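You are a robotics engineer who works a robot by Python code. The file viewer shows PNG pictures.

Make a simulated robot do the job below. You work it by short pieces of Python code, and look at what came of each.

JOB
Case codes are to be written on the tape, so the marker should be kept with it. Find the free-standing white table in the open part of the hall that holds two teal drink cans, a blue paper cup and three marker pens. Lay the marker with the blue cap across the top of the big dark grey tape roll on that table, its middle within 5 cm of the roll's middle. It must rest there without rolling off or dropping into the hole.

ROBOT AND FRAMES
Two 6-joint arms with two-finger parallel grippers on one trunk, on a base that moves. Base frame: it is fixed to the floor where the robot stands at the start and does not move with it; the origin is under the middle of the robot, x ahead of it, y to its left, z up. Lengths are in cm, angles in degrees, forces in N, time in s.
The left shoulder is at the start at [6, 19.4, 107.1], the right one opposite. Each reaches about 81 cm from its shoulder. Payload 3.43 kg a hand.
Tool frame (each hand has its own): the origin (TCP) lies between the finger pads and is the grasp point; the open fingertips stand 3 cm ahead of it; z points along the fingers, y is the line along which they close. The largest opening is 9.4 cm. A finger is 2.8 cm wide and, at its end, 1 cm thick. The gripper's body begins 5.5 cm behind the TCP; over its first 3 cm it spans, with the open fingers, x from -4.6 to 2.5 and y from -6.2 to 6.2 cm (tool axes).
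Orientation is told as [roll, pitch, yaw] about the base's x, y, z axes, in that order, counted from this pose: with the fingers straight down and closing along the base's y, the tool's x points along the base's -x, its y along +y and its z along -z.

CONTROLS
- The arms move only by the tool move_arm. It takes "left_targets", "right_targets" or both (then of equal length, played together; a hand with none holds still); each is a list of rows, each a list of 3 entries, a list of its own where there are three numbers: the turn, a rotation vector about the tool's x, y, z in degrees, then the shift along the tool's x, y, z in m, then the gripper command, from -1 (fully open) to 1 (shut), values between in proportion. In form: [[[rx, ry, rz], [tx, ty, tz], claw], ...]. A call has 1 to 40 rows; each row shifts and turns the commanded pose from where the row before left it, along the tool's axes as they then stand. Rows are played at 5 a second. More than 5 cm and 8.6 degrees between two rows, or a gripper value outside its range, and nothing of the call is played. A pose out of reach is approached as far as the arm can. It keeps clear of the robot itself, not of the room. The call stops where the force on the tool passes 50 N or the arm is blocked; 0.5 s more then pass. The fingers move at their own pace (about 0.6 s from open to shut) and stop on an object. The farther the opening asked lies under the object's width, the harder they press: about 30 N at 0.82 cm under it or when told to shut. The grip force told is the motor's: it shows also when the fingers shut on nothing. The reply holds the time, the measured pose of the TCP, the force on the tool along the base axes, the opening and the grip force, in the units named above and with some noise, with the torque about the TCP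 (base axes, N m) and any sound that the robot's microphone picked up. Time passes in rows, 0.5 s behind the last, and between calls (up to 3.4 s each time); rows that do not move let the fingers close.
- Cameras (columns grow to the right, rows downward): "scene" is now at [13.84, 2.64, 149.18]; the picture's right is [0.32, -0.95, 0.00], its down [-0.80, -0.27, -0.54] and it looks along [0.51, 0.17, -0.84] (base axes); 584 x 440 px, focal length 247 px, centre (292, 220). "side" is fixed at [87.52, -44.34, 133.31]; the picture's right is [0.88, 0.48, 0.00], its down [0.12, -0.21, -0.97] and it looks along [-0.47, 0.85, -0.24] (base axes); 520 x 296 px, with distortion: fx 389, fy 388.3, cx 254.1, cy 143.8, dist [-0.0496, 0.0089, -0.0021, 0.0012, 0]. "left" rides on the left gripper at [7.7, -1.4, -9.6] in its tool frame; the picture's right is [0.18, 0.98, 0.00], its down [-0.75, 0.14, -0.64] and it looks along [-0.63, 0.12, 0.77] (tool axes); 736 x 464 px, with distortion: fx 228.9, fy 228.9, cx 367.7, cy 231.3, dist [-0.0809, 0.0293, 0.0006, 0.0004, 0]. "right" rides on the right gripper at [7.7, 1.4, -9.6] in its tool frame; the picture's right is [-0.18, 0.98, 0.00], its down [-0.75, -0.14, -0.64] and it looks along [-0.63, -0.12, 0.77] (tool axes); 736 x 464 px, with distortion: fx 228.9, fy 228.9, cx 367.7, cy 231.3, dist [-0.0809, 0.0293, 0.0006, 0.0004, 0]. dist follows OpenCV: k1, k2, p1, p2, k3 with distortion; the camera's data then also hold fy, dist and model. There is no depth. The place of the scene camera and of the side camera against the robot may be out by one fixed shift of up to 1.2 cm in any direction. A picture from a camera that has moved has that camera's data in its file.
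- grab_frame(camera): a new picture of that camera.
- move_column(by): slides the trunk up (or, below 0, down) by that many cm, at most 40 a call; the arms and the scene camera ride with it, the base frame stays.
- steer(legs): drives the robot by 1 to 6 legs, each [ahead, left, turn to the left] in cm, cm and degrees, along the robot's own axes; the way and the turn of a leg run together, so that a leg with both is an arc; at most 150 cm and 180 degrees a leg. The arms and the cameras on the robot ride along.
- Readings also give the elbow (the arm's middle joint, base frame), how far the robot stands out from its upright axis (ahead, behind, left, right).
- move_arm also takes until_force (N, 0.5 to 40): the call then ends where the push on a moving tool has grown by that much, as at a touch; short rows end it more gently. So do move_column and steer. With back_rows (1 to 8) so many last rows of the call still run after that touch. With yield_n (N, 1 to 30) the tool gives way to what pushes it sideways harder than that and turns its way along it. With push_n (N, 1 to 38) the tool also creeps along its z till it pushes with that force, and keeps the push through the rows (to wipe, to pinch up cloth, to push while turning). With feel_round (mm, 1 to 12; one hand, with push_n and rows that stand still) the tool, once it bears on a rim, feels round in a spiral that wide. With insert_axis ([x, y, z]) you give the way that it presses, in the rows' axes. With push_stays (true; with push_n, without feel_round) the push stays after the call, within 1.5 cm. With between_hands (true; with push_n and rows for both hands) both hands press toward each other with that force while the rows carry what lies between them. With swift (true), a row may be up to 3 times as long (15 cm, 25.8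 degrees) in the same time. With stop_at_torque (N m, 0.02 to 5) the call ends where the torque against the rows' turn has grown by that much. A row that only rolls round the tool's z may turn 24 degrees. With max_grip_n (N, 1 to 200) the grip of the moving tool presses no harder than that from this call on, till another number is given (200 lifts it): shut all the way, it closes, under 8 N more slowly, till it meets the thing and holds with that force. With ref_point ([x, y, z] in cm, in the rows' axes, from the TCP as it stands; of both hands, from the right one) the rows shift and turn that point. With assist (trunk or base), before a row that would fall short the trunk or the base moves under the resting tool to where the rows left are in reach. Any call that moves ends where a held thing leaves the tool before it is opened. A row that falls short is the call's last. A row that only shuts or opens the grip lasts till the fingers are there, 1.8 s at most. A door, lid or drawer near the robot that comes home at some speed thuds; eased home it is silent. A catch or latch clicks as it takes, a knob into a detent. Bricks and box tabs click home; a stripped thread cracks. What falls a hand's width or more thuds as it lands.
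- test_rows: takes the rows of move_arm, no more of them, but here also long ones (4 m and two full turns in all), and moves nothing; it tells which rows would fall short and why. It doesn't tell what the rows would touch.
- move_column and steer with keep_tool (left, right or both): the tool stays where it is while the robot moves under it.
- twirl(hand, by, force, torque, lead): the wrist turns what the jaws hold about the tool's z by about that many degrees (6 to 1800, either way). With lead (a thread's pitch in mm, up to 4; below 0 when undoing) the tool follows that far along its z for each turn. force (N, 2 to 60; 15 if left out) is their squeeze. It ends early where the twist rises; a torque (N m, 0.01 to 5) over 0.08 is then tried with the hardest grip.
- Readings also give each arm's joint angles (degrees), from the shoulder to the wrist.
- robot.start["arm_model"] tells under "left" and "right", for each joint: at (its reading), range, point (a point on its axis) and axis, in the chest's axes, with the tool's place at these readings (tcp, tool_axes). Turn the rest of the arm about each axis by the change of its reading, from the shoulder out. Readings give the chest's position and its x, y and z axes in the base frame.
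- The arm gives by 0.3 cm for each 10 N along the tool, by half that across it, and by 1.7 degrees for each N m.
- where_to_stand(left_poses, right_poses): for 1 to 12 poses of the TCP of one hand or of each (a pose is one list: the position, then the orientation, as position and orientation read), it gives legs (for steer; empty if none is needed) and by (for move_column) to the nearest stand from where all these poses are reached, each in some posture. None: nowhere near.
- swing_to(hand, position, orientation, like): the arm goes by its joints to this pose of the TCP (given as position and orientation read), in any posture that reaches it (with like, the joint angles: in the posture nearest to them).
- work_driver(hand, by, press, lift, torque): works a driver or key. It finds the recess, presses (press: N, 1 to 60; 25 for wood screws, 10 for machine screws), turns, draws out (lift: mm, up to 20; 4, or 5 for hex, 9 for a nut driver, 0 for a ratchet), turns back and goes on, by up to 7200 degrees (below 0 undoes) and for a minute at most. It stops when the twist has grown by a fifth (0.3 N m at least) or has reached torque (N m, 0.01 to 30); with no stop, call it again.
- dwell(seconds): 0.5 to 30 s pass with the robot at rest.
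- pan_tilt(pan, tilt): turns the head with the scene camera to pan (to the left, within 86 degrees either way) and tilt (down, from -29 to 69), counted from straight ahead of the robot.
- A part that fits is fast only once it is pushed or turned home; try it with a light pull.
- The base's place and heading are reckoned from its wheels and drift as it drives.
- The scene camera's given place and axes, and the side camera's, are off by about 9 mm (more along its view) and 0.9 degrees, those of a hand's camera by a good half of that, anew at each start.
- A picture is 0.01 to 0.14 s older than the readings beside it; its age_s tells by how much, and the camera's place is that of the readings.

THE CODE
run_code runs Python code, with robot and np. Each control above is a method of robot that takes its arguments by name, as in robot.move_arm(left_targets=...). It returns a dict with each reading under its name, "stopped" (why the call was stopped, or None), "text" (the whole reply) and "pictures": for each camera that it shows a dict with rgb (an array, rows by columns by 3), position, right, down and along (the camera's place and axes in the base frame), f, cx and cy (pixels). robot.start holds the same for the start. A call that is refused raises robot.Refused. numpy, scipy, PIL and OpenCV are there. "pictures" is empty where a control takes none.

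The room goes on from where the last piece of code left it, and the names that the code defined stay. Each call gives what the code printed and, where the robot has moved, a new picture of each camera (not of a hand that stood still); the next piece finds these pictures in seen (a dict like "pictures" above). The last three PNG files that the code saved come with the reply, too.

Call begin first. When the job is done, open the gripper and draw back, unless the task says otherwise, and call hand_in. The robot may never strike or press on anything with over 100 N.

Request:
begin()

```text
The code runs in /workdir/runs/start0.
time_s: 0.0
left_position: [28.75, 30.38, 126.63]
left_orientation: [0.0, -0.1, 0.0]
left_ft_force: [0.3, -0.1, -0.4]
left_wrist_torque: [0.0, -0.01, -0.01]
left_width: 9.4
left_finger_force: 0.0
left_joint angles: [-8.3, -12.9, 0.0, 90.6, -20.5, 104.3, 3.6]
left_elbow: [2.43, 31.19, 136.79]
right_position: [35.38, -0.1, 120.42]
right_orientation: [0.1, -0.1, 0.0]
right_ft_force: [-0.7, -0.2, -1.0]
right_wrist_torque: [0.0, -0.01, 0.01]
right_width: 9.4
right_finger_force: 0.1
right_joint angles: [-45.2, 19.0, 0.0, 85.8, -14.0, 89.6, 47.1]
right_elbow: [15.62, -20.4, 137.69]
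trunk travel left (down, up): [-50.0, 9.0]
robot x, y, heading: [0.03, 0.39, -0.3]
stands out: [40.5, 30.4, 36.9, 35.6]
chest position: [-0.09, -0.0, 107.06]
chest axes: [[1.0, 0.0, 0.0004], [0.0, 1.0, 0.0001], [-0.0004, -0.0001, 1.0]]
head pan, tilt: [18.6, 57.2]
at 0 s; pictures: scene, right, left, side
```

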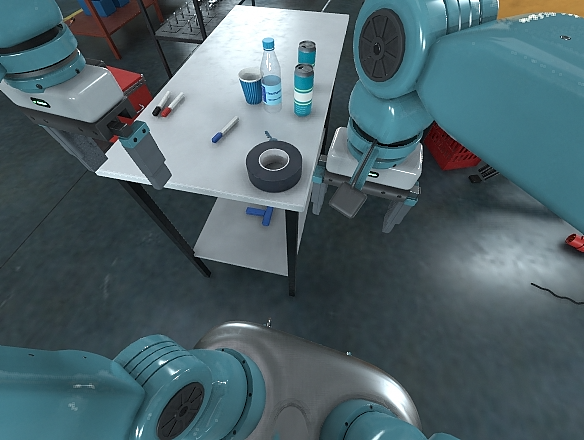

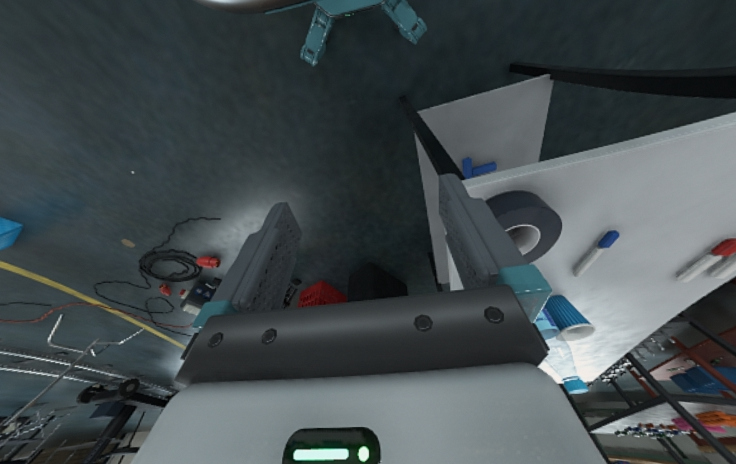

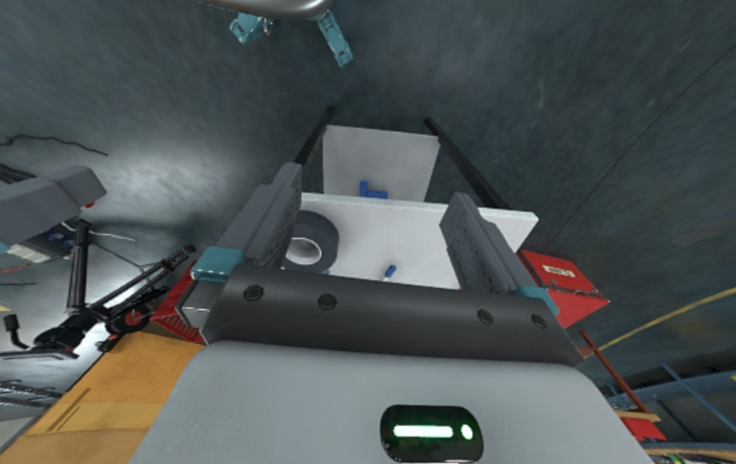

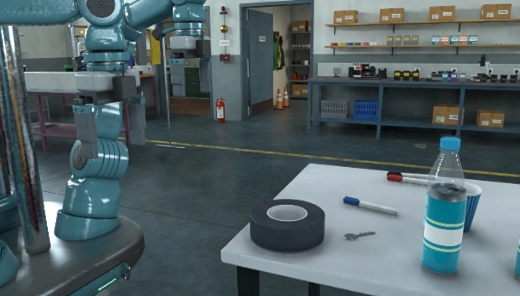

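```python
from PIL import Image
import cv2
S=robot.start
print(S.keys())
for k,v in S['pictures'].items():
    print(k,{a:(b if a!='rgb' else b.shape) for a,b in v.items()})
print(S['arm_model'])
def save(p,name,box=None,s=2):
    im=Image.fromarray(np.asarray(p['rgb']).astype(np.uint8))
    if box: im=im.crop(box)
    im=im.resize((int(im.width*s),int(im.height*s)),Image.BICUBIC)
    im.save(name)
save(S['pictures']['scene'],'a.png',(80,0,380,240),4)
save(S['pictures']['side'],'b.png',(200,120,520,296),4)
save(S['pictures']['right'],'c.png',(436,120,736,400),3)
```

```text
dict_keys(['stopped', 'text', 'time_s', 'left_position', 'left_orientation', 'left_ft_force', 'left_wrist_torque', 'left_width', 'left_finger_force', 'left_joint angles', 'left_elbow', 'right_position', 'right_orientation', 'right_ft_force', 'right_wrist_torque', 'right_width', 'right_finger_force', 'right_joint angles', 'right_elbow', 'trunk travel left (down, up)', 'robot x, y, heading', 'stands out', 'chest position', 'chest axes', 'head pan, tilt', 'pictures', 'arm_model'])
scene {'position': array([ 13.84,   2.64, 149.18]), 'right': array([ 0.3186, -0.9479,  0.    ]), 'down': array([-0.7965, -0.2678, -0.5421]), 'along': array([ 0.5139,  0.1727, -0.8403]), 'f': 246.8, 'cx': 292.0, 'cy': 220.0, 'age_s': 0.016, 'rgb': (440, 584, 3)}
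right {'position': array([ 27.64,   1.32, 130.15]), 'right': array([0.183 , 0.9831, 0.0011]), 'down': array([ 0.7535, -0.141 ,  0.6422]), 'along': array([ 0.6315, -0.1168, -0.7665]), 'f': 228.9, 'cx': 367.7, 'cy': 231.3, 'fy': 228.9, 'dist': array([-0.0809,  0.0293,  0.0006,  0.0004,  0.    ]), 'model': 'radial', 'age_s': 0.04, 'rgb': (464, 736, 3)}
left {'position': array([ 21.05,  28.9 , 136.06]), 'right': array([-1.851e-01,  9.827e-01, -7.000e-04]), 'down': array([0.7531, 0.1424, 0.6423]), 'along': array([ 0.6313,  0.1183, -0.7665]), 'f': 228.9, 'cx': 367.7, 'cy': 231.3, 'fy': 228.9, 'dist': array([-0.0809,  0.0293,  0.0006,  0.0004,  0.    ]), 'model': 'radial', 'age_s': 0.037, 'rgb': (464, 736, 3)}
side {'position': array([ 87.52, -44.34, 133.31]), 'right': array([0.8758, 0.4827, 0.    ]), 'down': array([ 0.1181, -0.2143, -0.9696]), 'along': array([-0.468 ,  0.8492, -0.2447]), 'f': 389.0, 'cx': 254.1, 'cy': 143.8, 'fy': 388.3, 'dist': array([-0.0496,  0.0089, -0.0021,  0.0012,  0.    ]), 'model': 'radial', 'age_s': 0.06, 'rgb': (296, 520, 3)}
{'left': {'at': [-8.31, -12.91, 0.0, 90.59, -20.48, 104.34, 3.65], 'range': [[-129.0, 129.0], [-84.0, 118.0], [0.0, 0.0], [2.0, 147.0], [-164.0, 164.0], [-115.0, 115.0], [-172.0, 172.0]], 'point': [[6.03, 14.09, -14.68], [6.04, 19.45, 0.0], [3.93, 22.93, 8.64], [2.38, 30.87, 29.72], [10.35, 31.61, 35.13], [28.85, 30.47, 39.88], [28.85, 30.46, 32.88]], 'axis': [[0.0003, 0.343, 0.9394], [0.1445, 0.9295, -0.3394], [0.0, 0.0, 0.0], [0.1445, 0.9295, -0.3394], [-0.9668, 0.0596, -0.2484], [0.0616, 0.9981, -0.0005], [-0.0007, 0.0006, 1.0]], 'slides': [False, False, False, False, False, False, False], 'tcp': [28.86, 30.45, 19.38], 'tool_axes': [[-1.0, -0.002, -0.0007], [-0.002, 1.0, -0.0005], [0.0007, -0.0006, -1.0]]}, 'right': {'at': [-45.21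, 19.05, 0.0, 85.84, -13.97, 89.63, 47.09], 'range': [[-129.0, 129.0], [-84.0, 118.0], [0.0, 0.0], [2.0, 147.0], [-164.0, 164.0], [-115.0, 115.0], [-172.0, 172.0]], 'point': [[6.03, -14.07, -14.68], [6.04, -19.43, 0.0], [8.24, -20.45, 9.24], [15.7, -20.23, 30.55], [22.47, -14.19, 33.88], [35.5, -0.18, 33.76], [35.5, -0.18, 26.76]], 'axis': [[-0.0003, 0.3428, -0.9394], [-0.7096, 0.6619, 0.2418], [0.0, 0.0, 0.0], [-0.7096, 0.6619, 0.2418], [0.6809, 0.7323, -0.0066], [-0.7324, 0.6809, 0.0003], [-0.0004, 0.0001, -1.0]], 'slides': [False, False, False, False, False, False, False], 'tcp': [35.49, -0.18, 13.26], 'tool_axes': [[-1.0, 0.0, 0.0004], [0.0, 1.0, 0.0001], [-0.0004, 0.0001, -1.0]]}}
at 0 s; pictures: a.png, b.png, c.png
```

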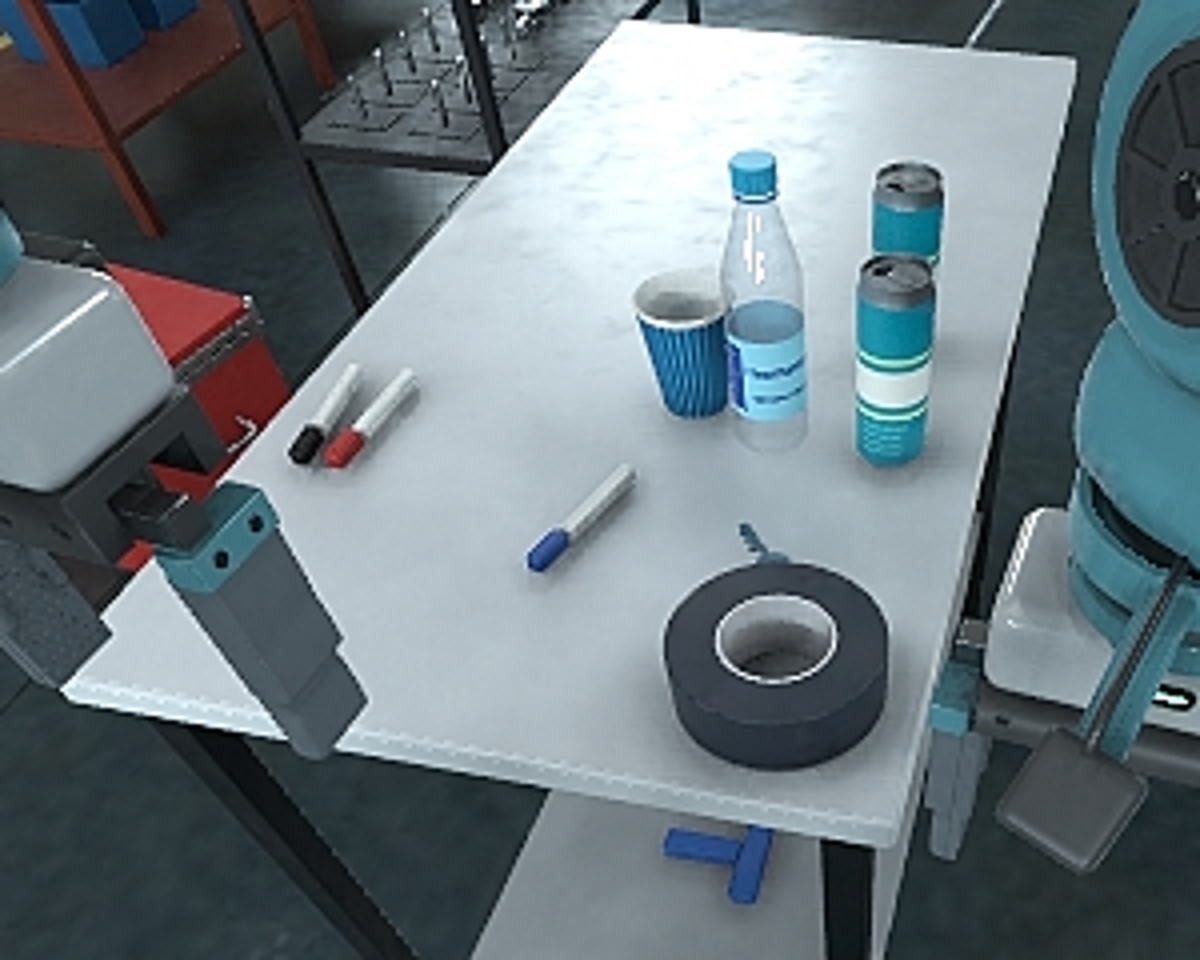

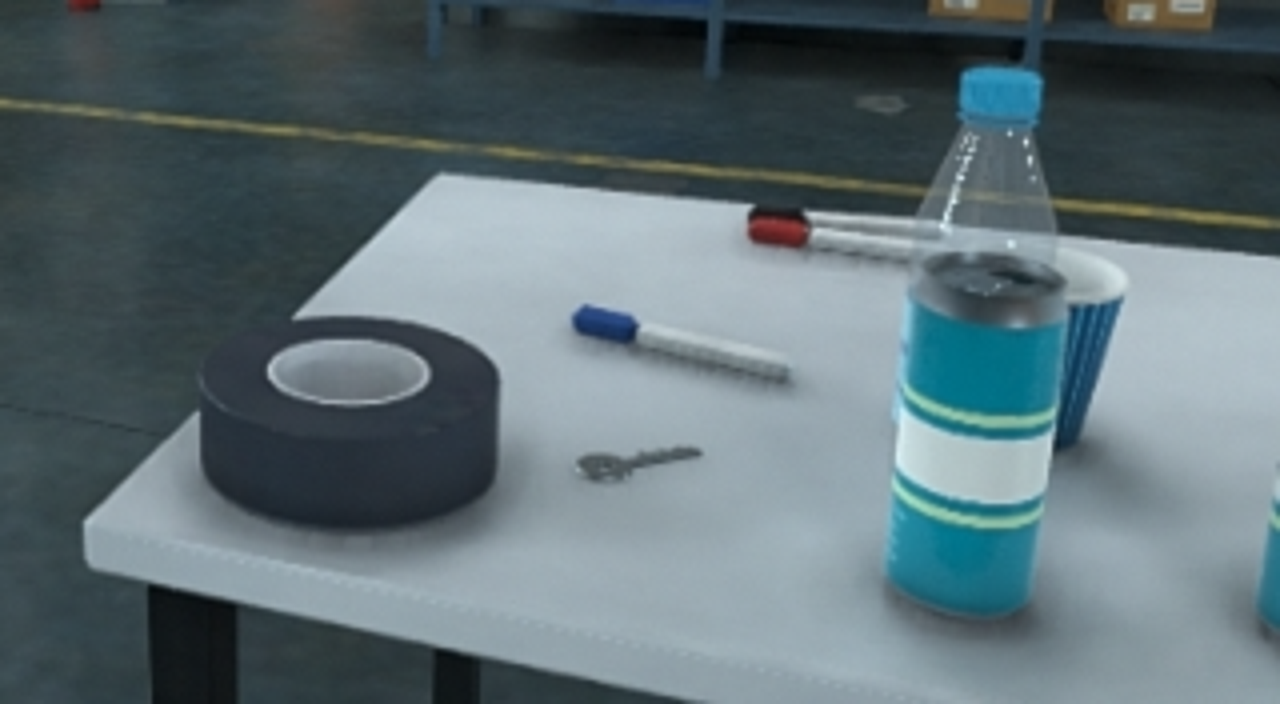

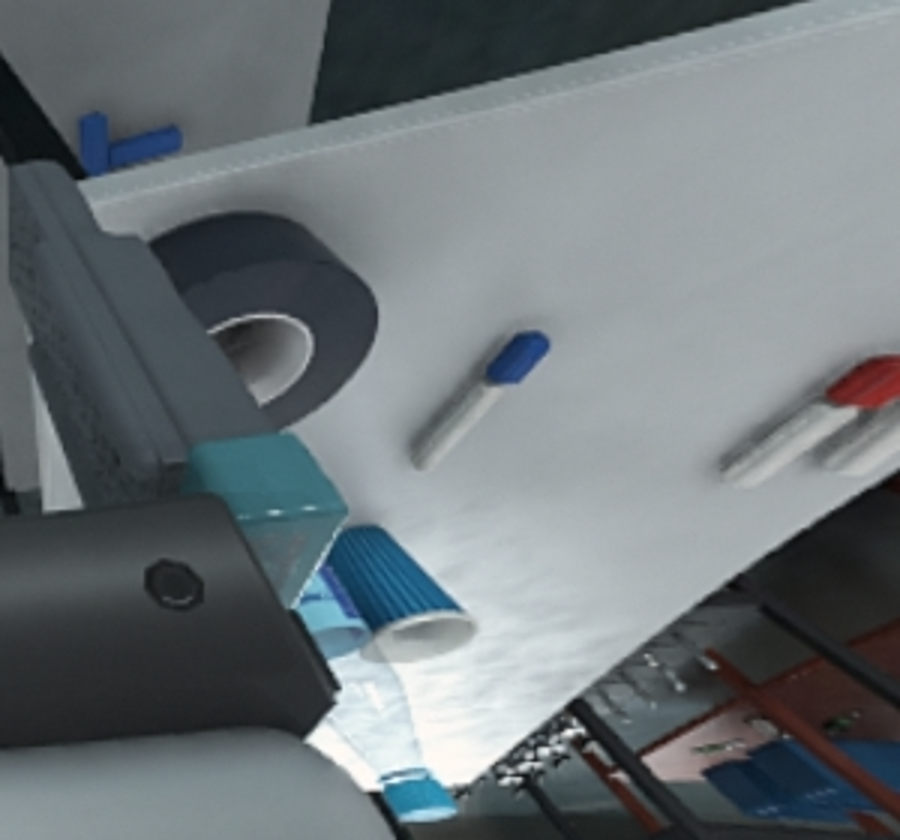

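```python
def ray(p,u,v):
    fy=p.get('fy',p['f'])
    K=np.array([[p['f'],0,p['cx']],[0,fy,p['cy']],[0,0,1.]])
    d=np.asarray(p.get('dist',np.zeros(5)),float)
    xy=cv2.undistortPointsIter(np.array([[[u,v]]],float),K,d,None,None,(cv2.TERM_CRITERIA_COUNT|cv2.TERM_CRITERIA_EPS,100,1e-9))[0,0]
    r=xy[0]*np.array(p['right'])+xy[1]*np.array(p['down'])+np.array(p['along'])
    return np.array(p['position'],float),r/np.linalg.norm(r)
def tri(obs):
    A=np.zeros((3,3));b=np.zeros(3);R=[]
    for p,u,v in obs:
        o,r=ray(p,u,v);M=np.eye(3)-np.outer(r,r);A+=M;b+=M@o;R.append((o,M))
    x=np.linalg.solve(A,b)
    return x.round(2),[round(float(np.linalg.norm(M@(x-o))),2) for o,M in R]
def onz(p,u,v,z):
    o,r=ray(p,u,v);return (o+r*(z-o[2])/r[2]).round(2)
def proj(p,X):
    X=np.atleast_2d(np.array(X,float))-np.array(p['position'])
    c=np.stack([X@p['right'],X@p['down'],X@p['along']],1)
    fy=p.get('fy',p['f'])
    K=np.array([[p['f'],0,p['cx']],[0,fy,p['cy']],[0,0,1.]])
    return cv2.projectPoints(c,np.zeros(3),np.zeros(3),K,np.asarray(p.get('dist',np.zeros(5)),float))[0][:,0]
P=S['pictures'];sc,sd,rt,lf=P['scene'],P['side'],P['right'],P['left']
print('cap',tri([(sc,213.75,141.25),(sd,343.75,200),(rt,616.7,232.3)]))
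print('tail',tri([(sc,237.5,118),(sd,397.5,212.5),(rt,576,275)]))
print('hole',tri([(sc,274,159.5),(sd,287,212.75)]),tri([(sc,274,159.5),(sd,287,212.75),(lf,303,251)]))
print('corner R',tri([(sc,304,206),(sd,221.5,250.5)]))
print('corner L',tri([(sc,96,172),(sd,310,163.5),(lf,536,218)]))
print('bottle top',tri([(sc,268.5,40),(sd,450.5,139),(rt,576,391)]))
print('can top',tri([(sc,304,67.5),(sd,447,189)]))
```

```text
cap (array([64.22, 44.95, 97.3 ]), [1.13, 1.05, 0.18])
tail (array([77.27, 42.78, 97.37]), [1.14, 0.87, 0.31])
hole (array([ 58.96,  22.54, 101.49]), [0.98, 0.98]) (array([ 58.62,  22.12, 101.4 ]), [1.44, 0.59, 0.93])
corner R (array([50.67, 11.21, 96.17]), [0.91, 0.91])
corner L (array([43.93, 73.24, 95.29]), [0.66, 0.09, 0.62])
bottle top (array([ 86.31,  33.17, 117.74]), [1.31, 0.95, 0.63])
can top (array([ 87.01,  23.31, 111.7 ]), [1.22, 1.22])
at 0 s; pictures: none, as the robot has not moved
```

```python
for uv in [(246.2,162),(302,162),(274,140.5),(274,181)]:
    print(onz(sc,*uv,101.4))
for uv in [(259,159.5),(289.3,159.5)]:
    print('hole',onz(sc,*uv,101.4))
print(onz(sc,293,295,0),onz(sc,209,277,0))
print(onz(rt,310,65,3),onz(rt,420,42,3))
r=robot.where_to_stand(left_poses=[[70.7,43.9,99,0,0,-9],[70.7,43.9,115,0,0,-9],[58.8,22.3,104,0,0,-9],[58.8,22.3,118,0,0,-9]])
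print(r)
```

```text
[ 56.87  30.22 101.4 ]
[ 61.69  15.86 101.4 ]
[ 67.47  26.19 101.4 ]
[ 52.88  20.63 101.4 ]
hole [ 58.86  27.3  101.4 ]
hole [ 61.5   19.44 101.4 ]
[54.38 15.62  0.  ] [48.26 69.02  0.  ]
[ 28.87 -25.92   3.  ] [29.65 24.47  3.  ]
{'stopped': None, 'text': 'legs: [[15.0, 22.5, 0.0], [0.0, 0.0, -30.0]]\nby: 0.0', 'legs': [[15.0, 22.5, 0.0], [0.0, 0.0, -30.0]], 'by': 0.0, 'pictures': {}}
at 0 s; pictures: scene, side
```

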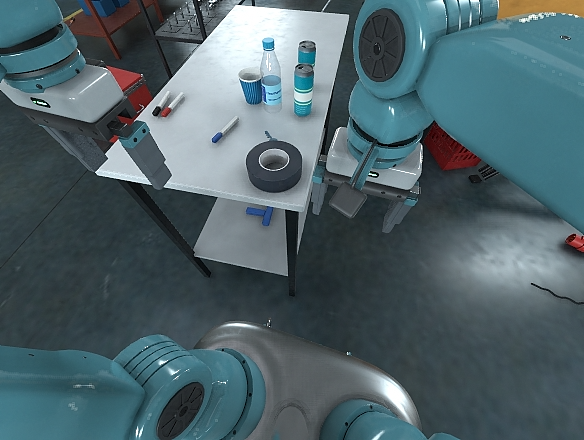

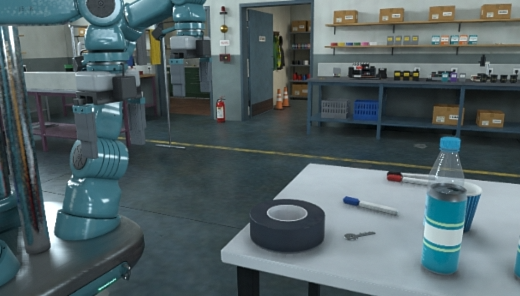

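```python
from scipy.spatial.transform import Rotation as Ro
R0=np.diag([-1.,1,-1])
def Rm(o): return Ro.from_euler('xyz',o,degrees=True).as_matrix()@R0
last=S
def rows_to(p0,o0,p1,o1,g,step=3.0,astep=6.0,n=None):
    Ra,Rb=Rm(o0),Rm(o1);p0=np.array(p0,float);p1=np.array(p1,float)
    rv=Ro.from_matrix(Ra.T@Rb).as_rotvec(degrees=True)
    if n is None: n=max(1,int(np.ceil(np.linalg.norm(p1-p0)/step)),int(np.ceil(np.linalg.norm(rv)/astep)))
    rows=[];R=Ra
    for i in range(n):
        t=R.T@((p1-p0)/n)/100
        rows.append([(rv/n).tolist(),t.tolist(),float(g)])
        R=R@Ro.from_rotvec(rv/n,degrees=True).as_matrix()
    return rows
def show(r,h='left'):
    print({k:r[k] for k in ['stopped','time_s',h+'_position',h+'_orientation',h+'_ft_force',h+'_wrist_torque',h+'_width',h+'_finger_force',h+'_joint angles',h+'_elbow','robot x, y, heading'] if k in r})
def go(h,p,o,g,step=3.0,n=None,still=0,test=False,**kw):
    global last
    rows=rows_to(last[h+'_position'],last[h+'_orientation'],p,o,g,step,n=n)+[[[0,0,0],[0,0,0],float(g)]]*still
    if test:
        print(robot.test_rows(**{h+'_targets':rows})['text']);return
    last=robot.move_arm(**{h+'_targets':rows},**kw);show(last,h);return last
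go('right',[30,-22,122],[0,0,0],-1,test=True)
go('right',[30,-22,122],[0,0,0],-1)
last=robot.steer(legs=[[13,16,0]]);print(last['text'])
```

```text
every row is in reach
{'stopped': None, 'time_s': 2.2, 'right_position': [29.98, -22.07, 121.94], 'right_orientation': [0.2, -0.1, 0.0], 'right_ft_force': [0.3, -1.3, -0.2], 'right_wrist_torque': [0.01, 0.0, 0.02], 'right_width': 9.4, 'right_finger_force': 0.0, 'right_joint angles': [-21.8, -10.6, 0.0, 103.3, -18.5, 94.7, 21.5], 'right_elbow': [3.68, -31.19, 136.78], 'robot x, y, heading': [0.03, 0.39, -0.3]}
time_s: 5.5
left_position: [41.97, 46.23, 126.53]
left_orientation: [0.0, -0.1, 0.1]
left_ft_force: [0.2, -0.6, 0.1]
left_wrist_torque: [0.01, -0.01, -0.04]
left_width: 9.4
left_finger_force: 0.2
left_joint angles: [-8.3, -12.9, 0.0, 90.6, -20.5, 104.3, 3.6]
left_elbow: [15.34, 46.7, 136.71]
right_position: [43.06, -6.38, 121.89]
right_orientation: [0.2, -0.1, 0.1]
right_ft_force: [0.0, 0.7, -0.2]
right_wrist_torque: [0.02, 0.03, 0.0]
right_width: 9.4
right_finger_force: 0.0
right_joint angles: [-21.9, -10.7, 0.0, 103.3, -18.6, 94.8, 21.5]
right_elbow: [16.79, -15.42, 136.52]
trunk travel left (down, up): [-50.0, 9.0]
robot x, y, heading: [12.96, 15.8, 0.1]
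stands out: [34.7, 30.4, 36.8, 38.5]
chest position: [13.06, 15.79, 107.12]
chest axes: [[1.0, 0.0009, -0.0008], [-0.0009, 1.0, 0.0013], [0.0008, -0.0013, 1.0]]
head pan, tilt: [18.6, 57.2]
at 6 s; pictures: scene, right, left, side
```

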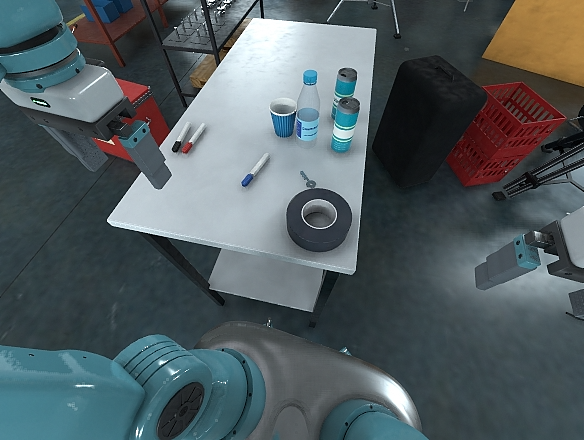

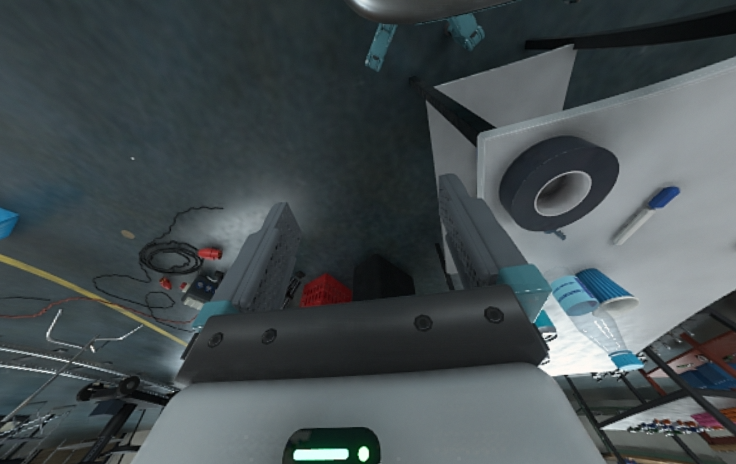

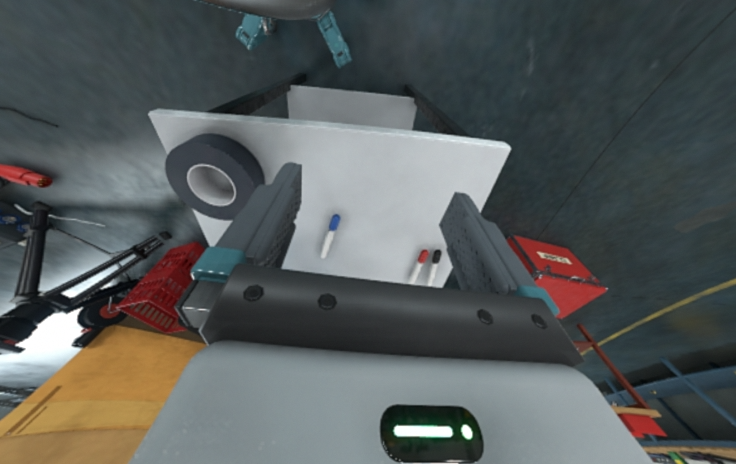

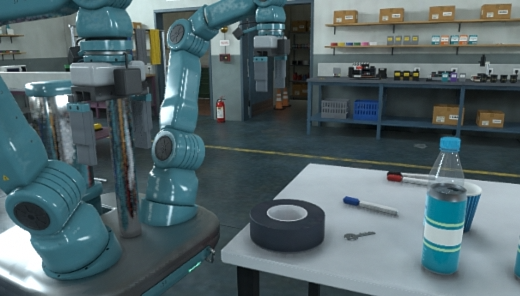

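```python
V1=dict(seen)
print(tri([(V1['left'],337,215),(V1['right'],678,189),(V1['scene'],243.5,184)]))
print(tri([(V1['left'],323,257),(V1['right'],615,242),(V1['scene'],267.5,155)]))
print(tri([(V1['left'],211,185),(V1['right'],562,194),(V1['scene'],319,213.5)]))
go('left',[70.7,43.9,99],[0,0,-9],-1,test=True)
go('left',[70.7,43.9,110],[0,0,-9],-1,test=True)
go('left',[58.8,22.3,104],[0,0,-9],-1,test=True)
go('left',[58.8,22.3,115],[0,0,-9],-1,test=True)
go('left',[60,45,112],[0,0,-9],-1,test=True)
go('left',[60,45,112],[0,0,-9],-1,still=2)
```

```text
(array([63.35, 44.08, 98.49]), [1.01, 0.27, 1.19])
(array([76.68, 42.2 , 97.68]), [0.72, 0.52, 1.2])
(array([ 58.13,  22.05, 102.11]), [0.93, 0.44, 1.23])
every row is in reach
every row is in reach
every row is in reach
every row is in reach
every row is in reach
{'stopped': None, 'time_s': 8.2, 'left_position': [59.79, 45.28, 111.98], 'left_orientation': [0.1, 0.0, -9.0], 'left_ft_force': [0.0, -0.2, 0.1], 'left_wrist_torque': [-0.04, 0.0, 0.01], 'left_width': 9.4, 'left_finger_force': 0.1, 'left_joint angles': [0.9, 16.8, 0.0, 84.9, -20.6, 78.8, -5.8], 'left_elbow': [31.79, 45.65, 134.87], 'robot x, y, heading': [12.97, 15.82, 0.1]}
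at 8 s; pictures: scene, left, side
```

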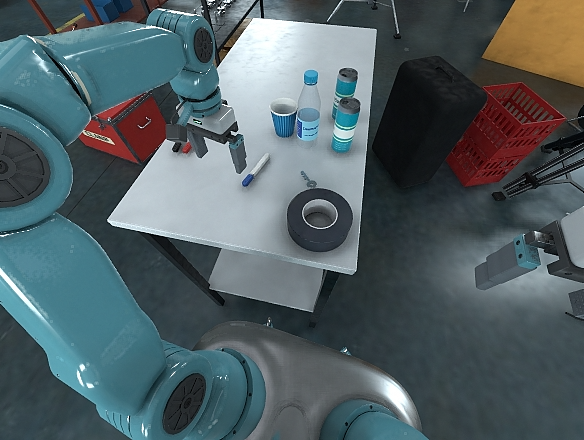

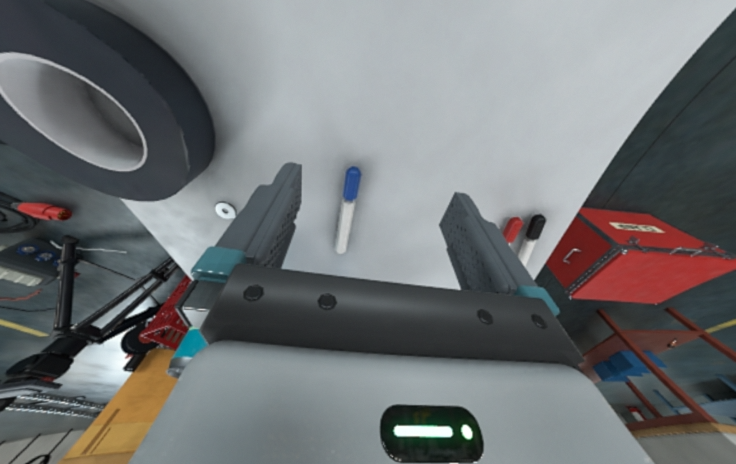

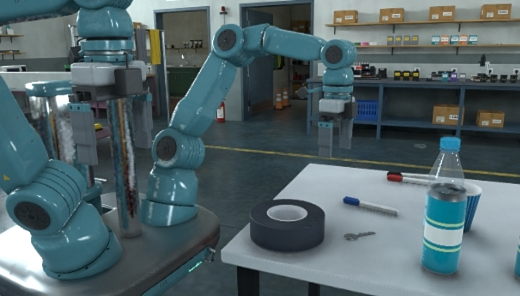

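```python
V2=dict(seen)
go('left',[70,43.3,108],[0,0,-9],-1,still=3)
V3={'left':robot.grab_frame(camera='left')['pictures']['left']}
save(V2['left'],'a.png',(290,140,410,280),6)
save(V3['left'],'b.png',(290,20,450,240),5)
```

```text
{'stopped': None, 'time_s': 10.1, 'left_position': [70.07, 43.21, 108.06], 'left_orientation': [-0.3, -0.2, -8.9], 'left_ft_force': [0.0, -0.5, 1.2], 'left_wrist_torque': [-0.01, 0.04, -0.01], 'left_width': 9.4, 'left_finger_force': 0.1, 'left_joint angles': [0.1, 38.9, 0.0, 57.7, -19.9, 83.7, -6.9], 'left_elbow': [41.79, 42.91, 128.21], 'robot x, y, heading': [12.97, 15.82, 0.0]}
at 10 s; pictures: scene, left, side, a.png, b.png
```

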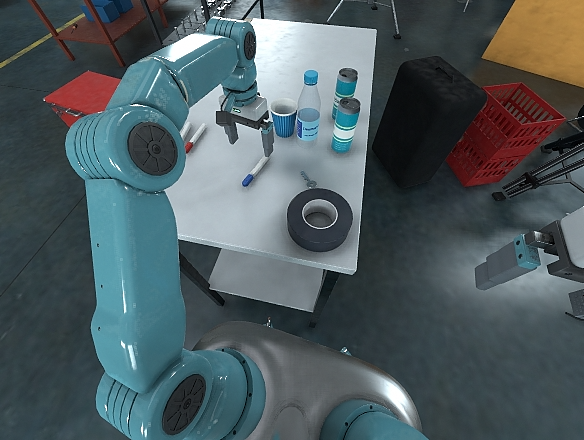

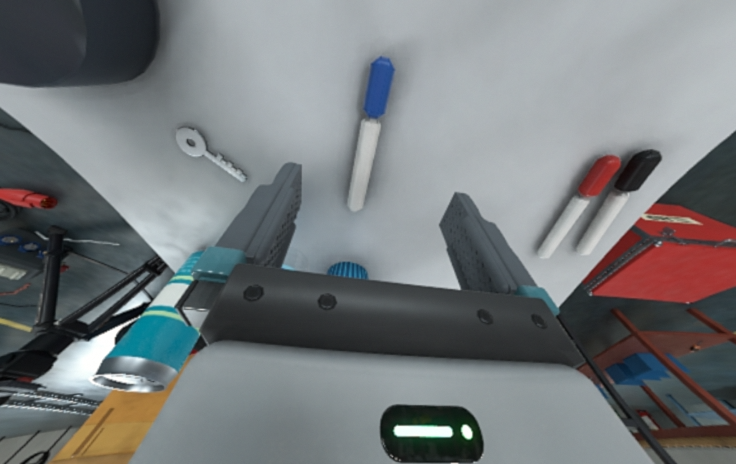

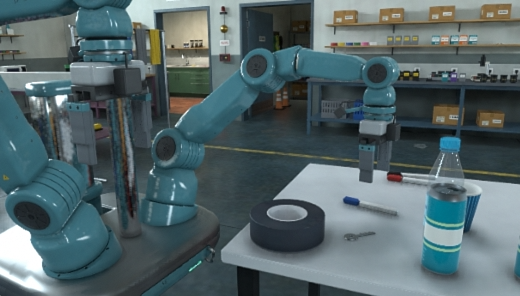

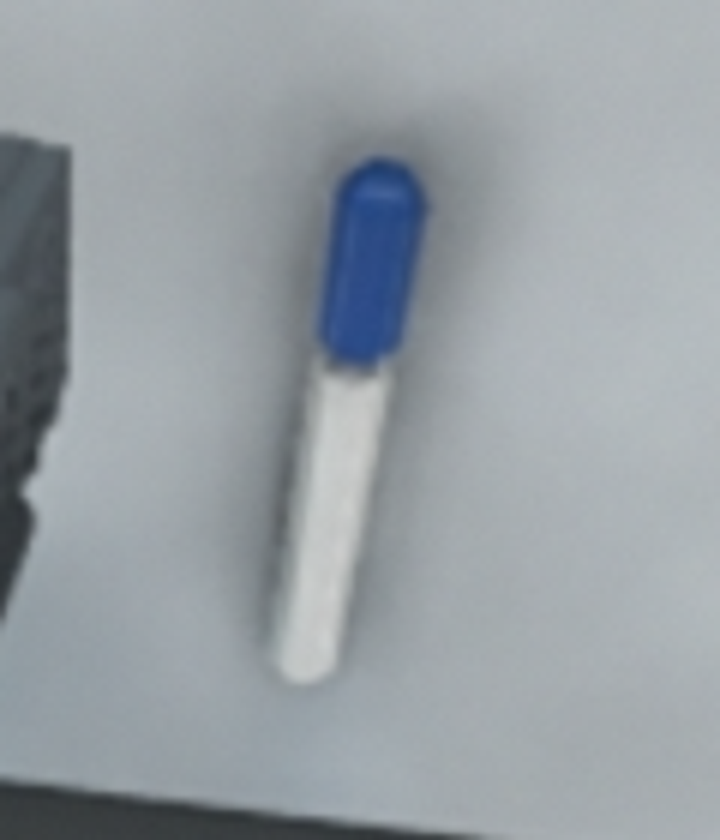

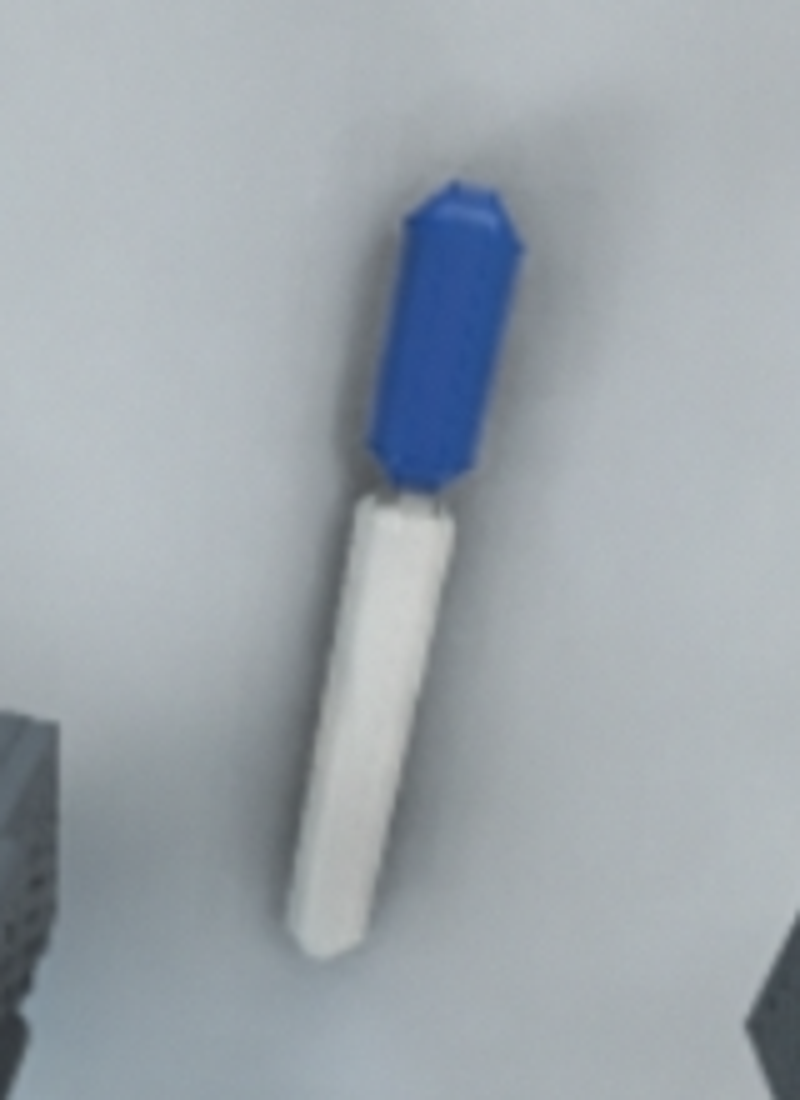

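```python
L1,L2,L3=V1['left'],V2['left'],V3['left']
print('cap',tri([(L2,353.7,166.5),(L3,384.1,56.5)]),tri([(L1,337,214.5),(L2,353.7,166.5),(L3,384.1,56.5)]))
print('junc',tri([(L2,348.7,200.7),(L3,372.1,118.5)]))
print('tail',tri([(L2,340,252),(L3,354.5,208.5)]),tri([(L1,323,257),(L2,340,252),(L3,354.5,208.5)]))
p=np.array(last['left_position']);R=Rm(last['left_orientation'])
for t in [(1.0,-4.7,3),(-1.0,-4.7,3),(1.0,4.7,3),(-1,4.7,3),(0,0,0),(0,0,3)]:
    print(t,proj(L3,p+R@np.array(t)))
for z in (96.5,97,97.5,98):
    print(z,onz(L3,384.1,56.5,z),onz(L3,372.1,118.5,z),onz(L3,354.5,208.5,z),onz(L3,370.5,64,z),onz(L3,394,69,z),onz(L3,361,123,z),onz(L3,380.5,125,z))
save(L3,'a.png',(240,140,520,300),4)
```

```text
cap (array([62.81, 43.99, 97.1 ]), [0.08, 0.08]) (array([62.77, 43.92, 97.38]), [0.14, 0.1, 0.14])
junc (array([67.06, 43.32, 97.58]), [0.03, 0.03])
tail (array([76.14, 41.81, 97.41]), [0.04, 0.04]) (array([76.13, 41.78, 97.44]), [0.05, 0.02, 0.06])
(1.0, -4.7, 3) [[294.22400731 171.76793155]]
(-1.0, -4.7, 3) [[294.6352094  199.98087577]]
(1.0, 4.7, 3) [[443.87850093 196.5873935 ]]
(-1, 4.7, 3) [[432.8109844  220.99599323]]
(0, 0, 0) [[369.1063181  227.51583911]]
(0, 0, 3) [[368.86604149 198.00124829]]
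96.5 [62.84 44.1  96.5 ] [67.32 43.37 96.5 ] [76.78 41.79 96.5 ] [63.35 43.09 96.5 ] [63.62 44.92 96.5 ] [67.72 42.42 96.5 ] [67.84 44.13 96.5 ]
97 [62.83 44.07 97.  ] [67.2  43.36 97.  ] [76.44 41.82 97.  ] [63.33 43.09 97.  ] [63.59 44.87 97.  ] [67.59 42.43 97.  ] [67.71 44.1  97.  ]
97.5 [62.82 44.04 97.5 ] [67.08 43.35 97.5 ] [76.09 41.85 97.5 ] [63.3  43.09 97.5 ] [63.56 44.83 97.5 ] [67.47 42.45 97.5 ] [67.58 44.07 97.5 ]
98 [62.81 44.02 98.  ] [66.97 43.34 98.  ] [75.75 41.87 98.  ] [63.28 43.08 98.  ] [63.53 44.78 98.  ] [67.34 42.46 98.  ] [67.45 44.05 98.  ]
at 10 s; pictures: a.png
```

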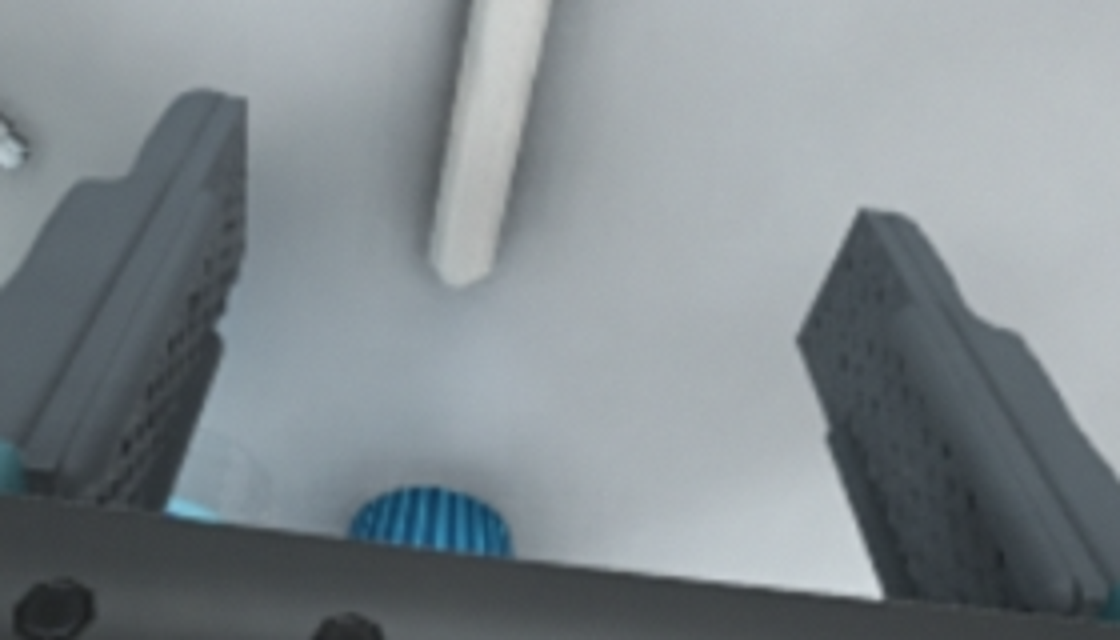

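```python
def gw(w): return 1-2*w/9.4
go('left',[69.4,42.4,102],[0,0,-9.4],gw(5.0),step=1.5,still=3,until_force=5)
L4=robot.grab_frame(camera='left')['pictures']['left']
save(L4,'a.png',(260,40,500,300),4)
save(robot.grab_frame(camera='side')['pictures']['side'],'b.png',(320,140,440,240),8)
```

```text
{'stopped': None, 'time_s': 13.3, 'left_position': [69.46, 42.38, 102.01], 'left_orientation': [0.1, 0.2, -9.5], 'left_ft_force': [-0.1, 0.9, -0.2], 'left_wrist_torque': [-0.01, 0.02, 0.01], 'left_width': 4.92, 'left_finger_force': 0.0, 'left_joint angles': [1.3, 38.9, 0.0, 69.9, -21.3, 72.1, -4.1], 'left_elbow': [41.58, 43.62, 128.46], 'robot x, y, heading': [12.97, 15.82, 0.1]}
at 13 s; pictures: scene, left, side, a.png, b.png
```

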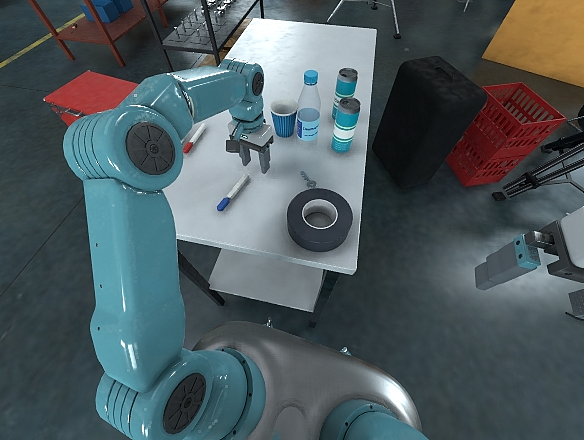

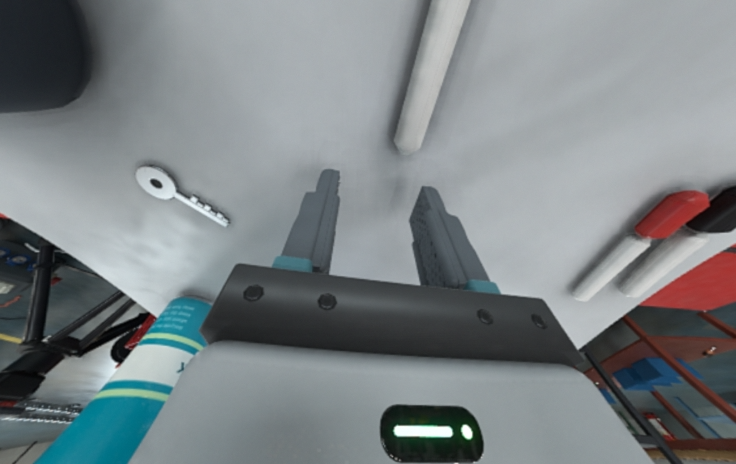

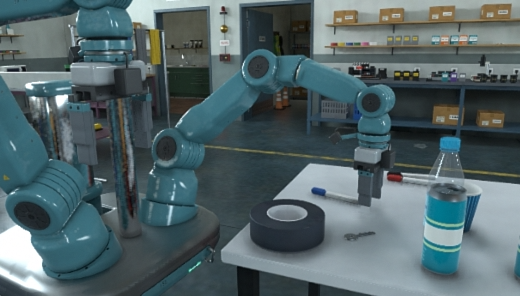

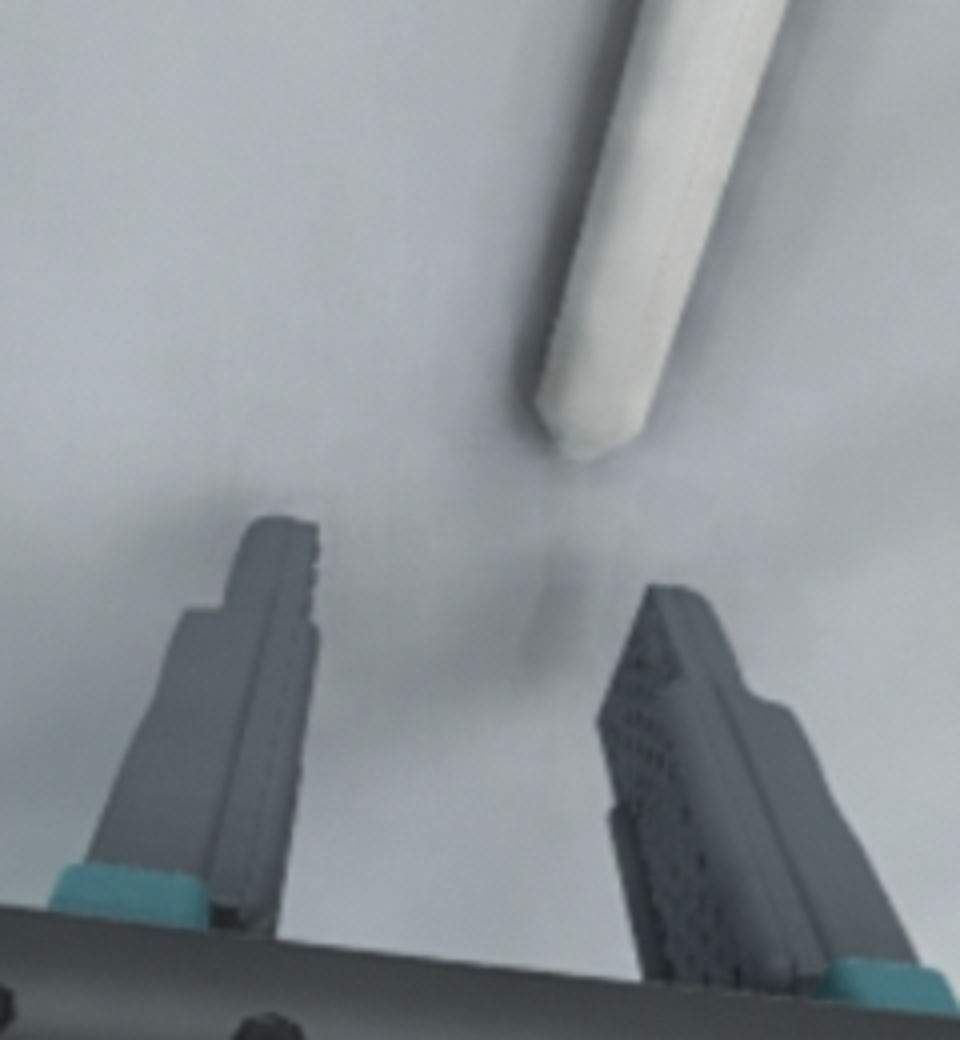

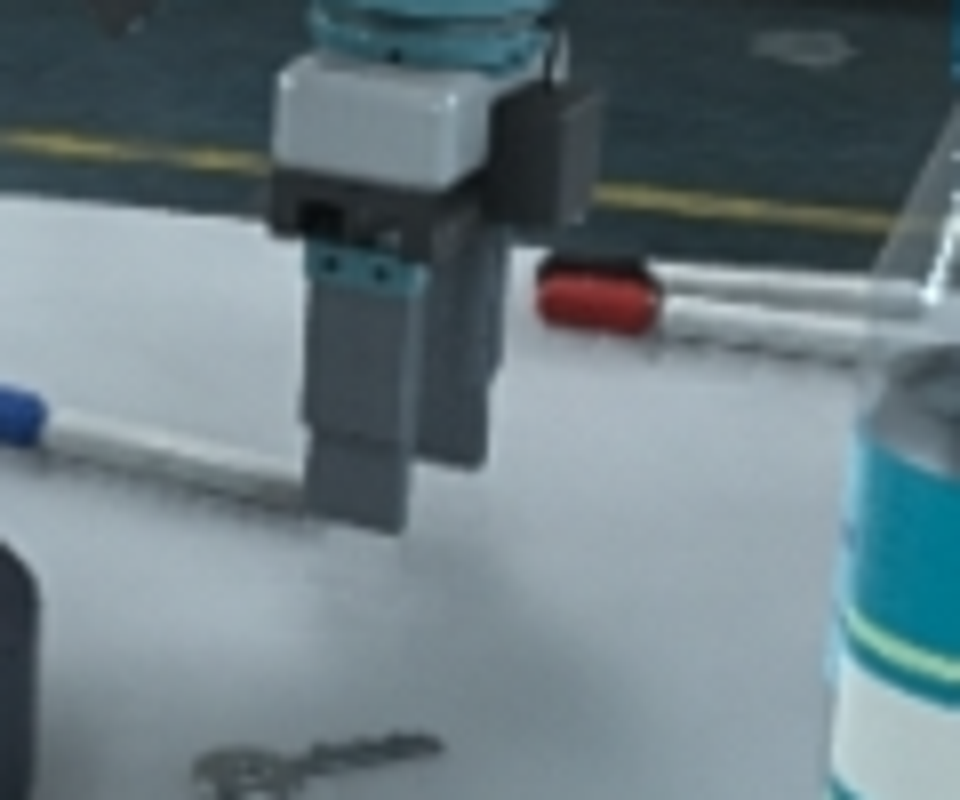

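```python
print(last['text'])
go('left',[69.4,42.4,108],[0,0,-9.4],gw(5.0),step=2)
go('left',[62,44.5,108],[0,0,-9.4],gw(5.0),step=2,still=3)
L5=robot.grab_frame(camera='left')['pictures']['left']
last=robot.dwell(seconds=2)
L6=robot.grab_frame(camera='left')['pictures']['left']
save(L5,'a.png',(290,20,450,240),5)
save(L6,'b.png',(290,20,450,240),5)
```

```text
time_s: 13.3
left_position: [69.46, 42.38, 102.01]
left_orientation: [0.1, 0.2, -9.5]
left_ft_force: [-0.1, 0.9, -0.2]
left_mean force: [-0.16, -0.06, 0.13]
left_wrist_torque: [-0.01, 0.02, 0.01]
left_width: 4.92
left_finger_force: 0.0
left_joint angles: [1.3, 38.9, 0.0, 69.9, -21.3, 72.1, -4.1]
left_elbow: [41.58, 43.62, 128.46]
right_position: [43.07, -6.24, 122.05]
right_orientation: [0.1, -0.1, 0.1]
right_ft_force: [0.8, -0.9, 0.6]
right_mean force: [0.23, -0.15, 0.01]
right_wrist_torque: [-0.02, 0.01, -0.01]
right_width: 9.4
right_finger_force: 0.0
right_joint angles: [-21.9, -10.7, 0.0, 103.3, -18.6, 94.8, 21.5]
right_elbow: [16.79, -15.42, 136.52]
left joints allow a turn about the tool's z of: [160.0, -170.0]
trunk travel left (down, up): [-50.0, 9.0]
robot x, y, heading: [12.97, 15.82, 0.1]
stands out: [61.2, 30.4, 35.5, 38.3]
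chest position: [13.0, 15.9, 107.17]
chest axes: [[1.0, 0.0009, 0.0], [-0.0009, 1.0, 0.0001], [0.0, -0.0001, 1.0]]
head pan, tilt: [18.6, 57.2]
{'stopped': None, 'time_s': 14.4, 'left_position': [69.24, 42.25, 107.94], 'left_orientation': [0.1, 0.2, -9.5], 'left_ft_force': [0.5, -0.3, 0.6], 'left_wrist_torque': [0.01, -0.01, -0.01], 'left_width': 4.92, 'left_finger_force': 0.1, 'left_joint angles': [-1.0, 37.1, 0.0, 61.8, -20.4, 82.2, -5.5], 'left_elbow': [40.99, 43.08, 129.3], 'robot x, y, heading': [12.97, 15.82, 0.1]}
{'stopped': None, 'time_s': 16.3, 'left_position': [62.03, 44.74, 107.79], 'left_orientation': [-0.3, -0.3, -9.5], 'left_ft_force': [-0.7, -1.1, -0.8], 'left_wrist_torque': [0.01, -0.03, 0.01], 'left_width': 4.92, 'left_finger_force': 0.1, 'left_joint angles': [2.0, 21.7, 0.0, 85.9, -20.7, 72.7, -5.3], 'left_elbow': [34.11, 45.44, 133.5], 'robot x, y, heading': [12.97, 15.82, 0.1]}
at 18 s; pictures: scene, left, side, a.png, b.png
```

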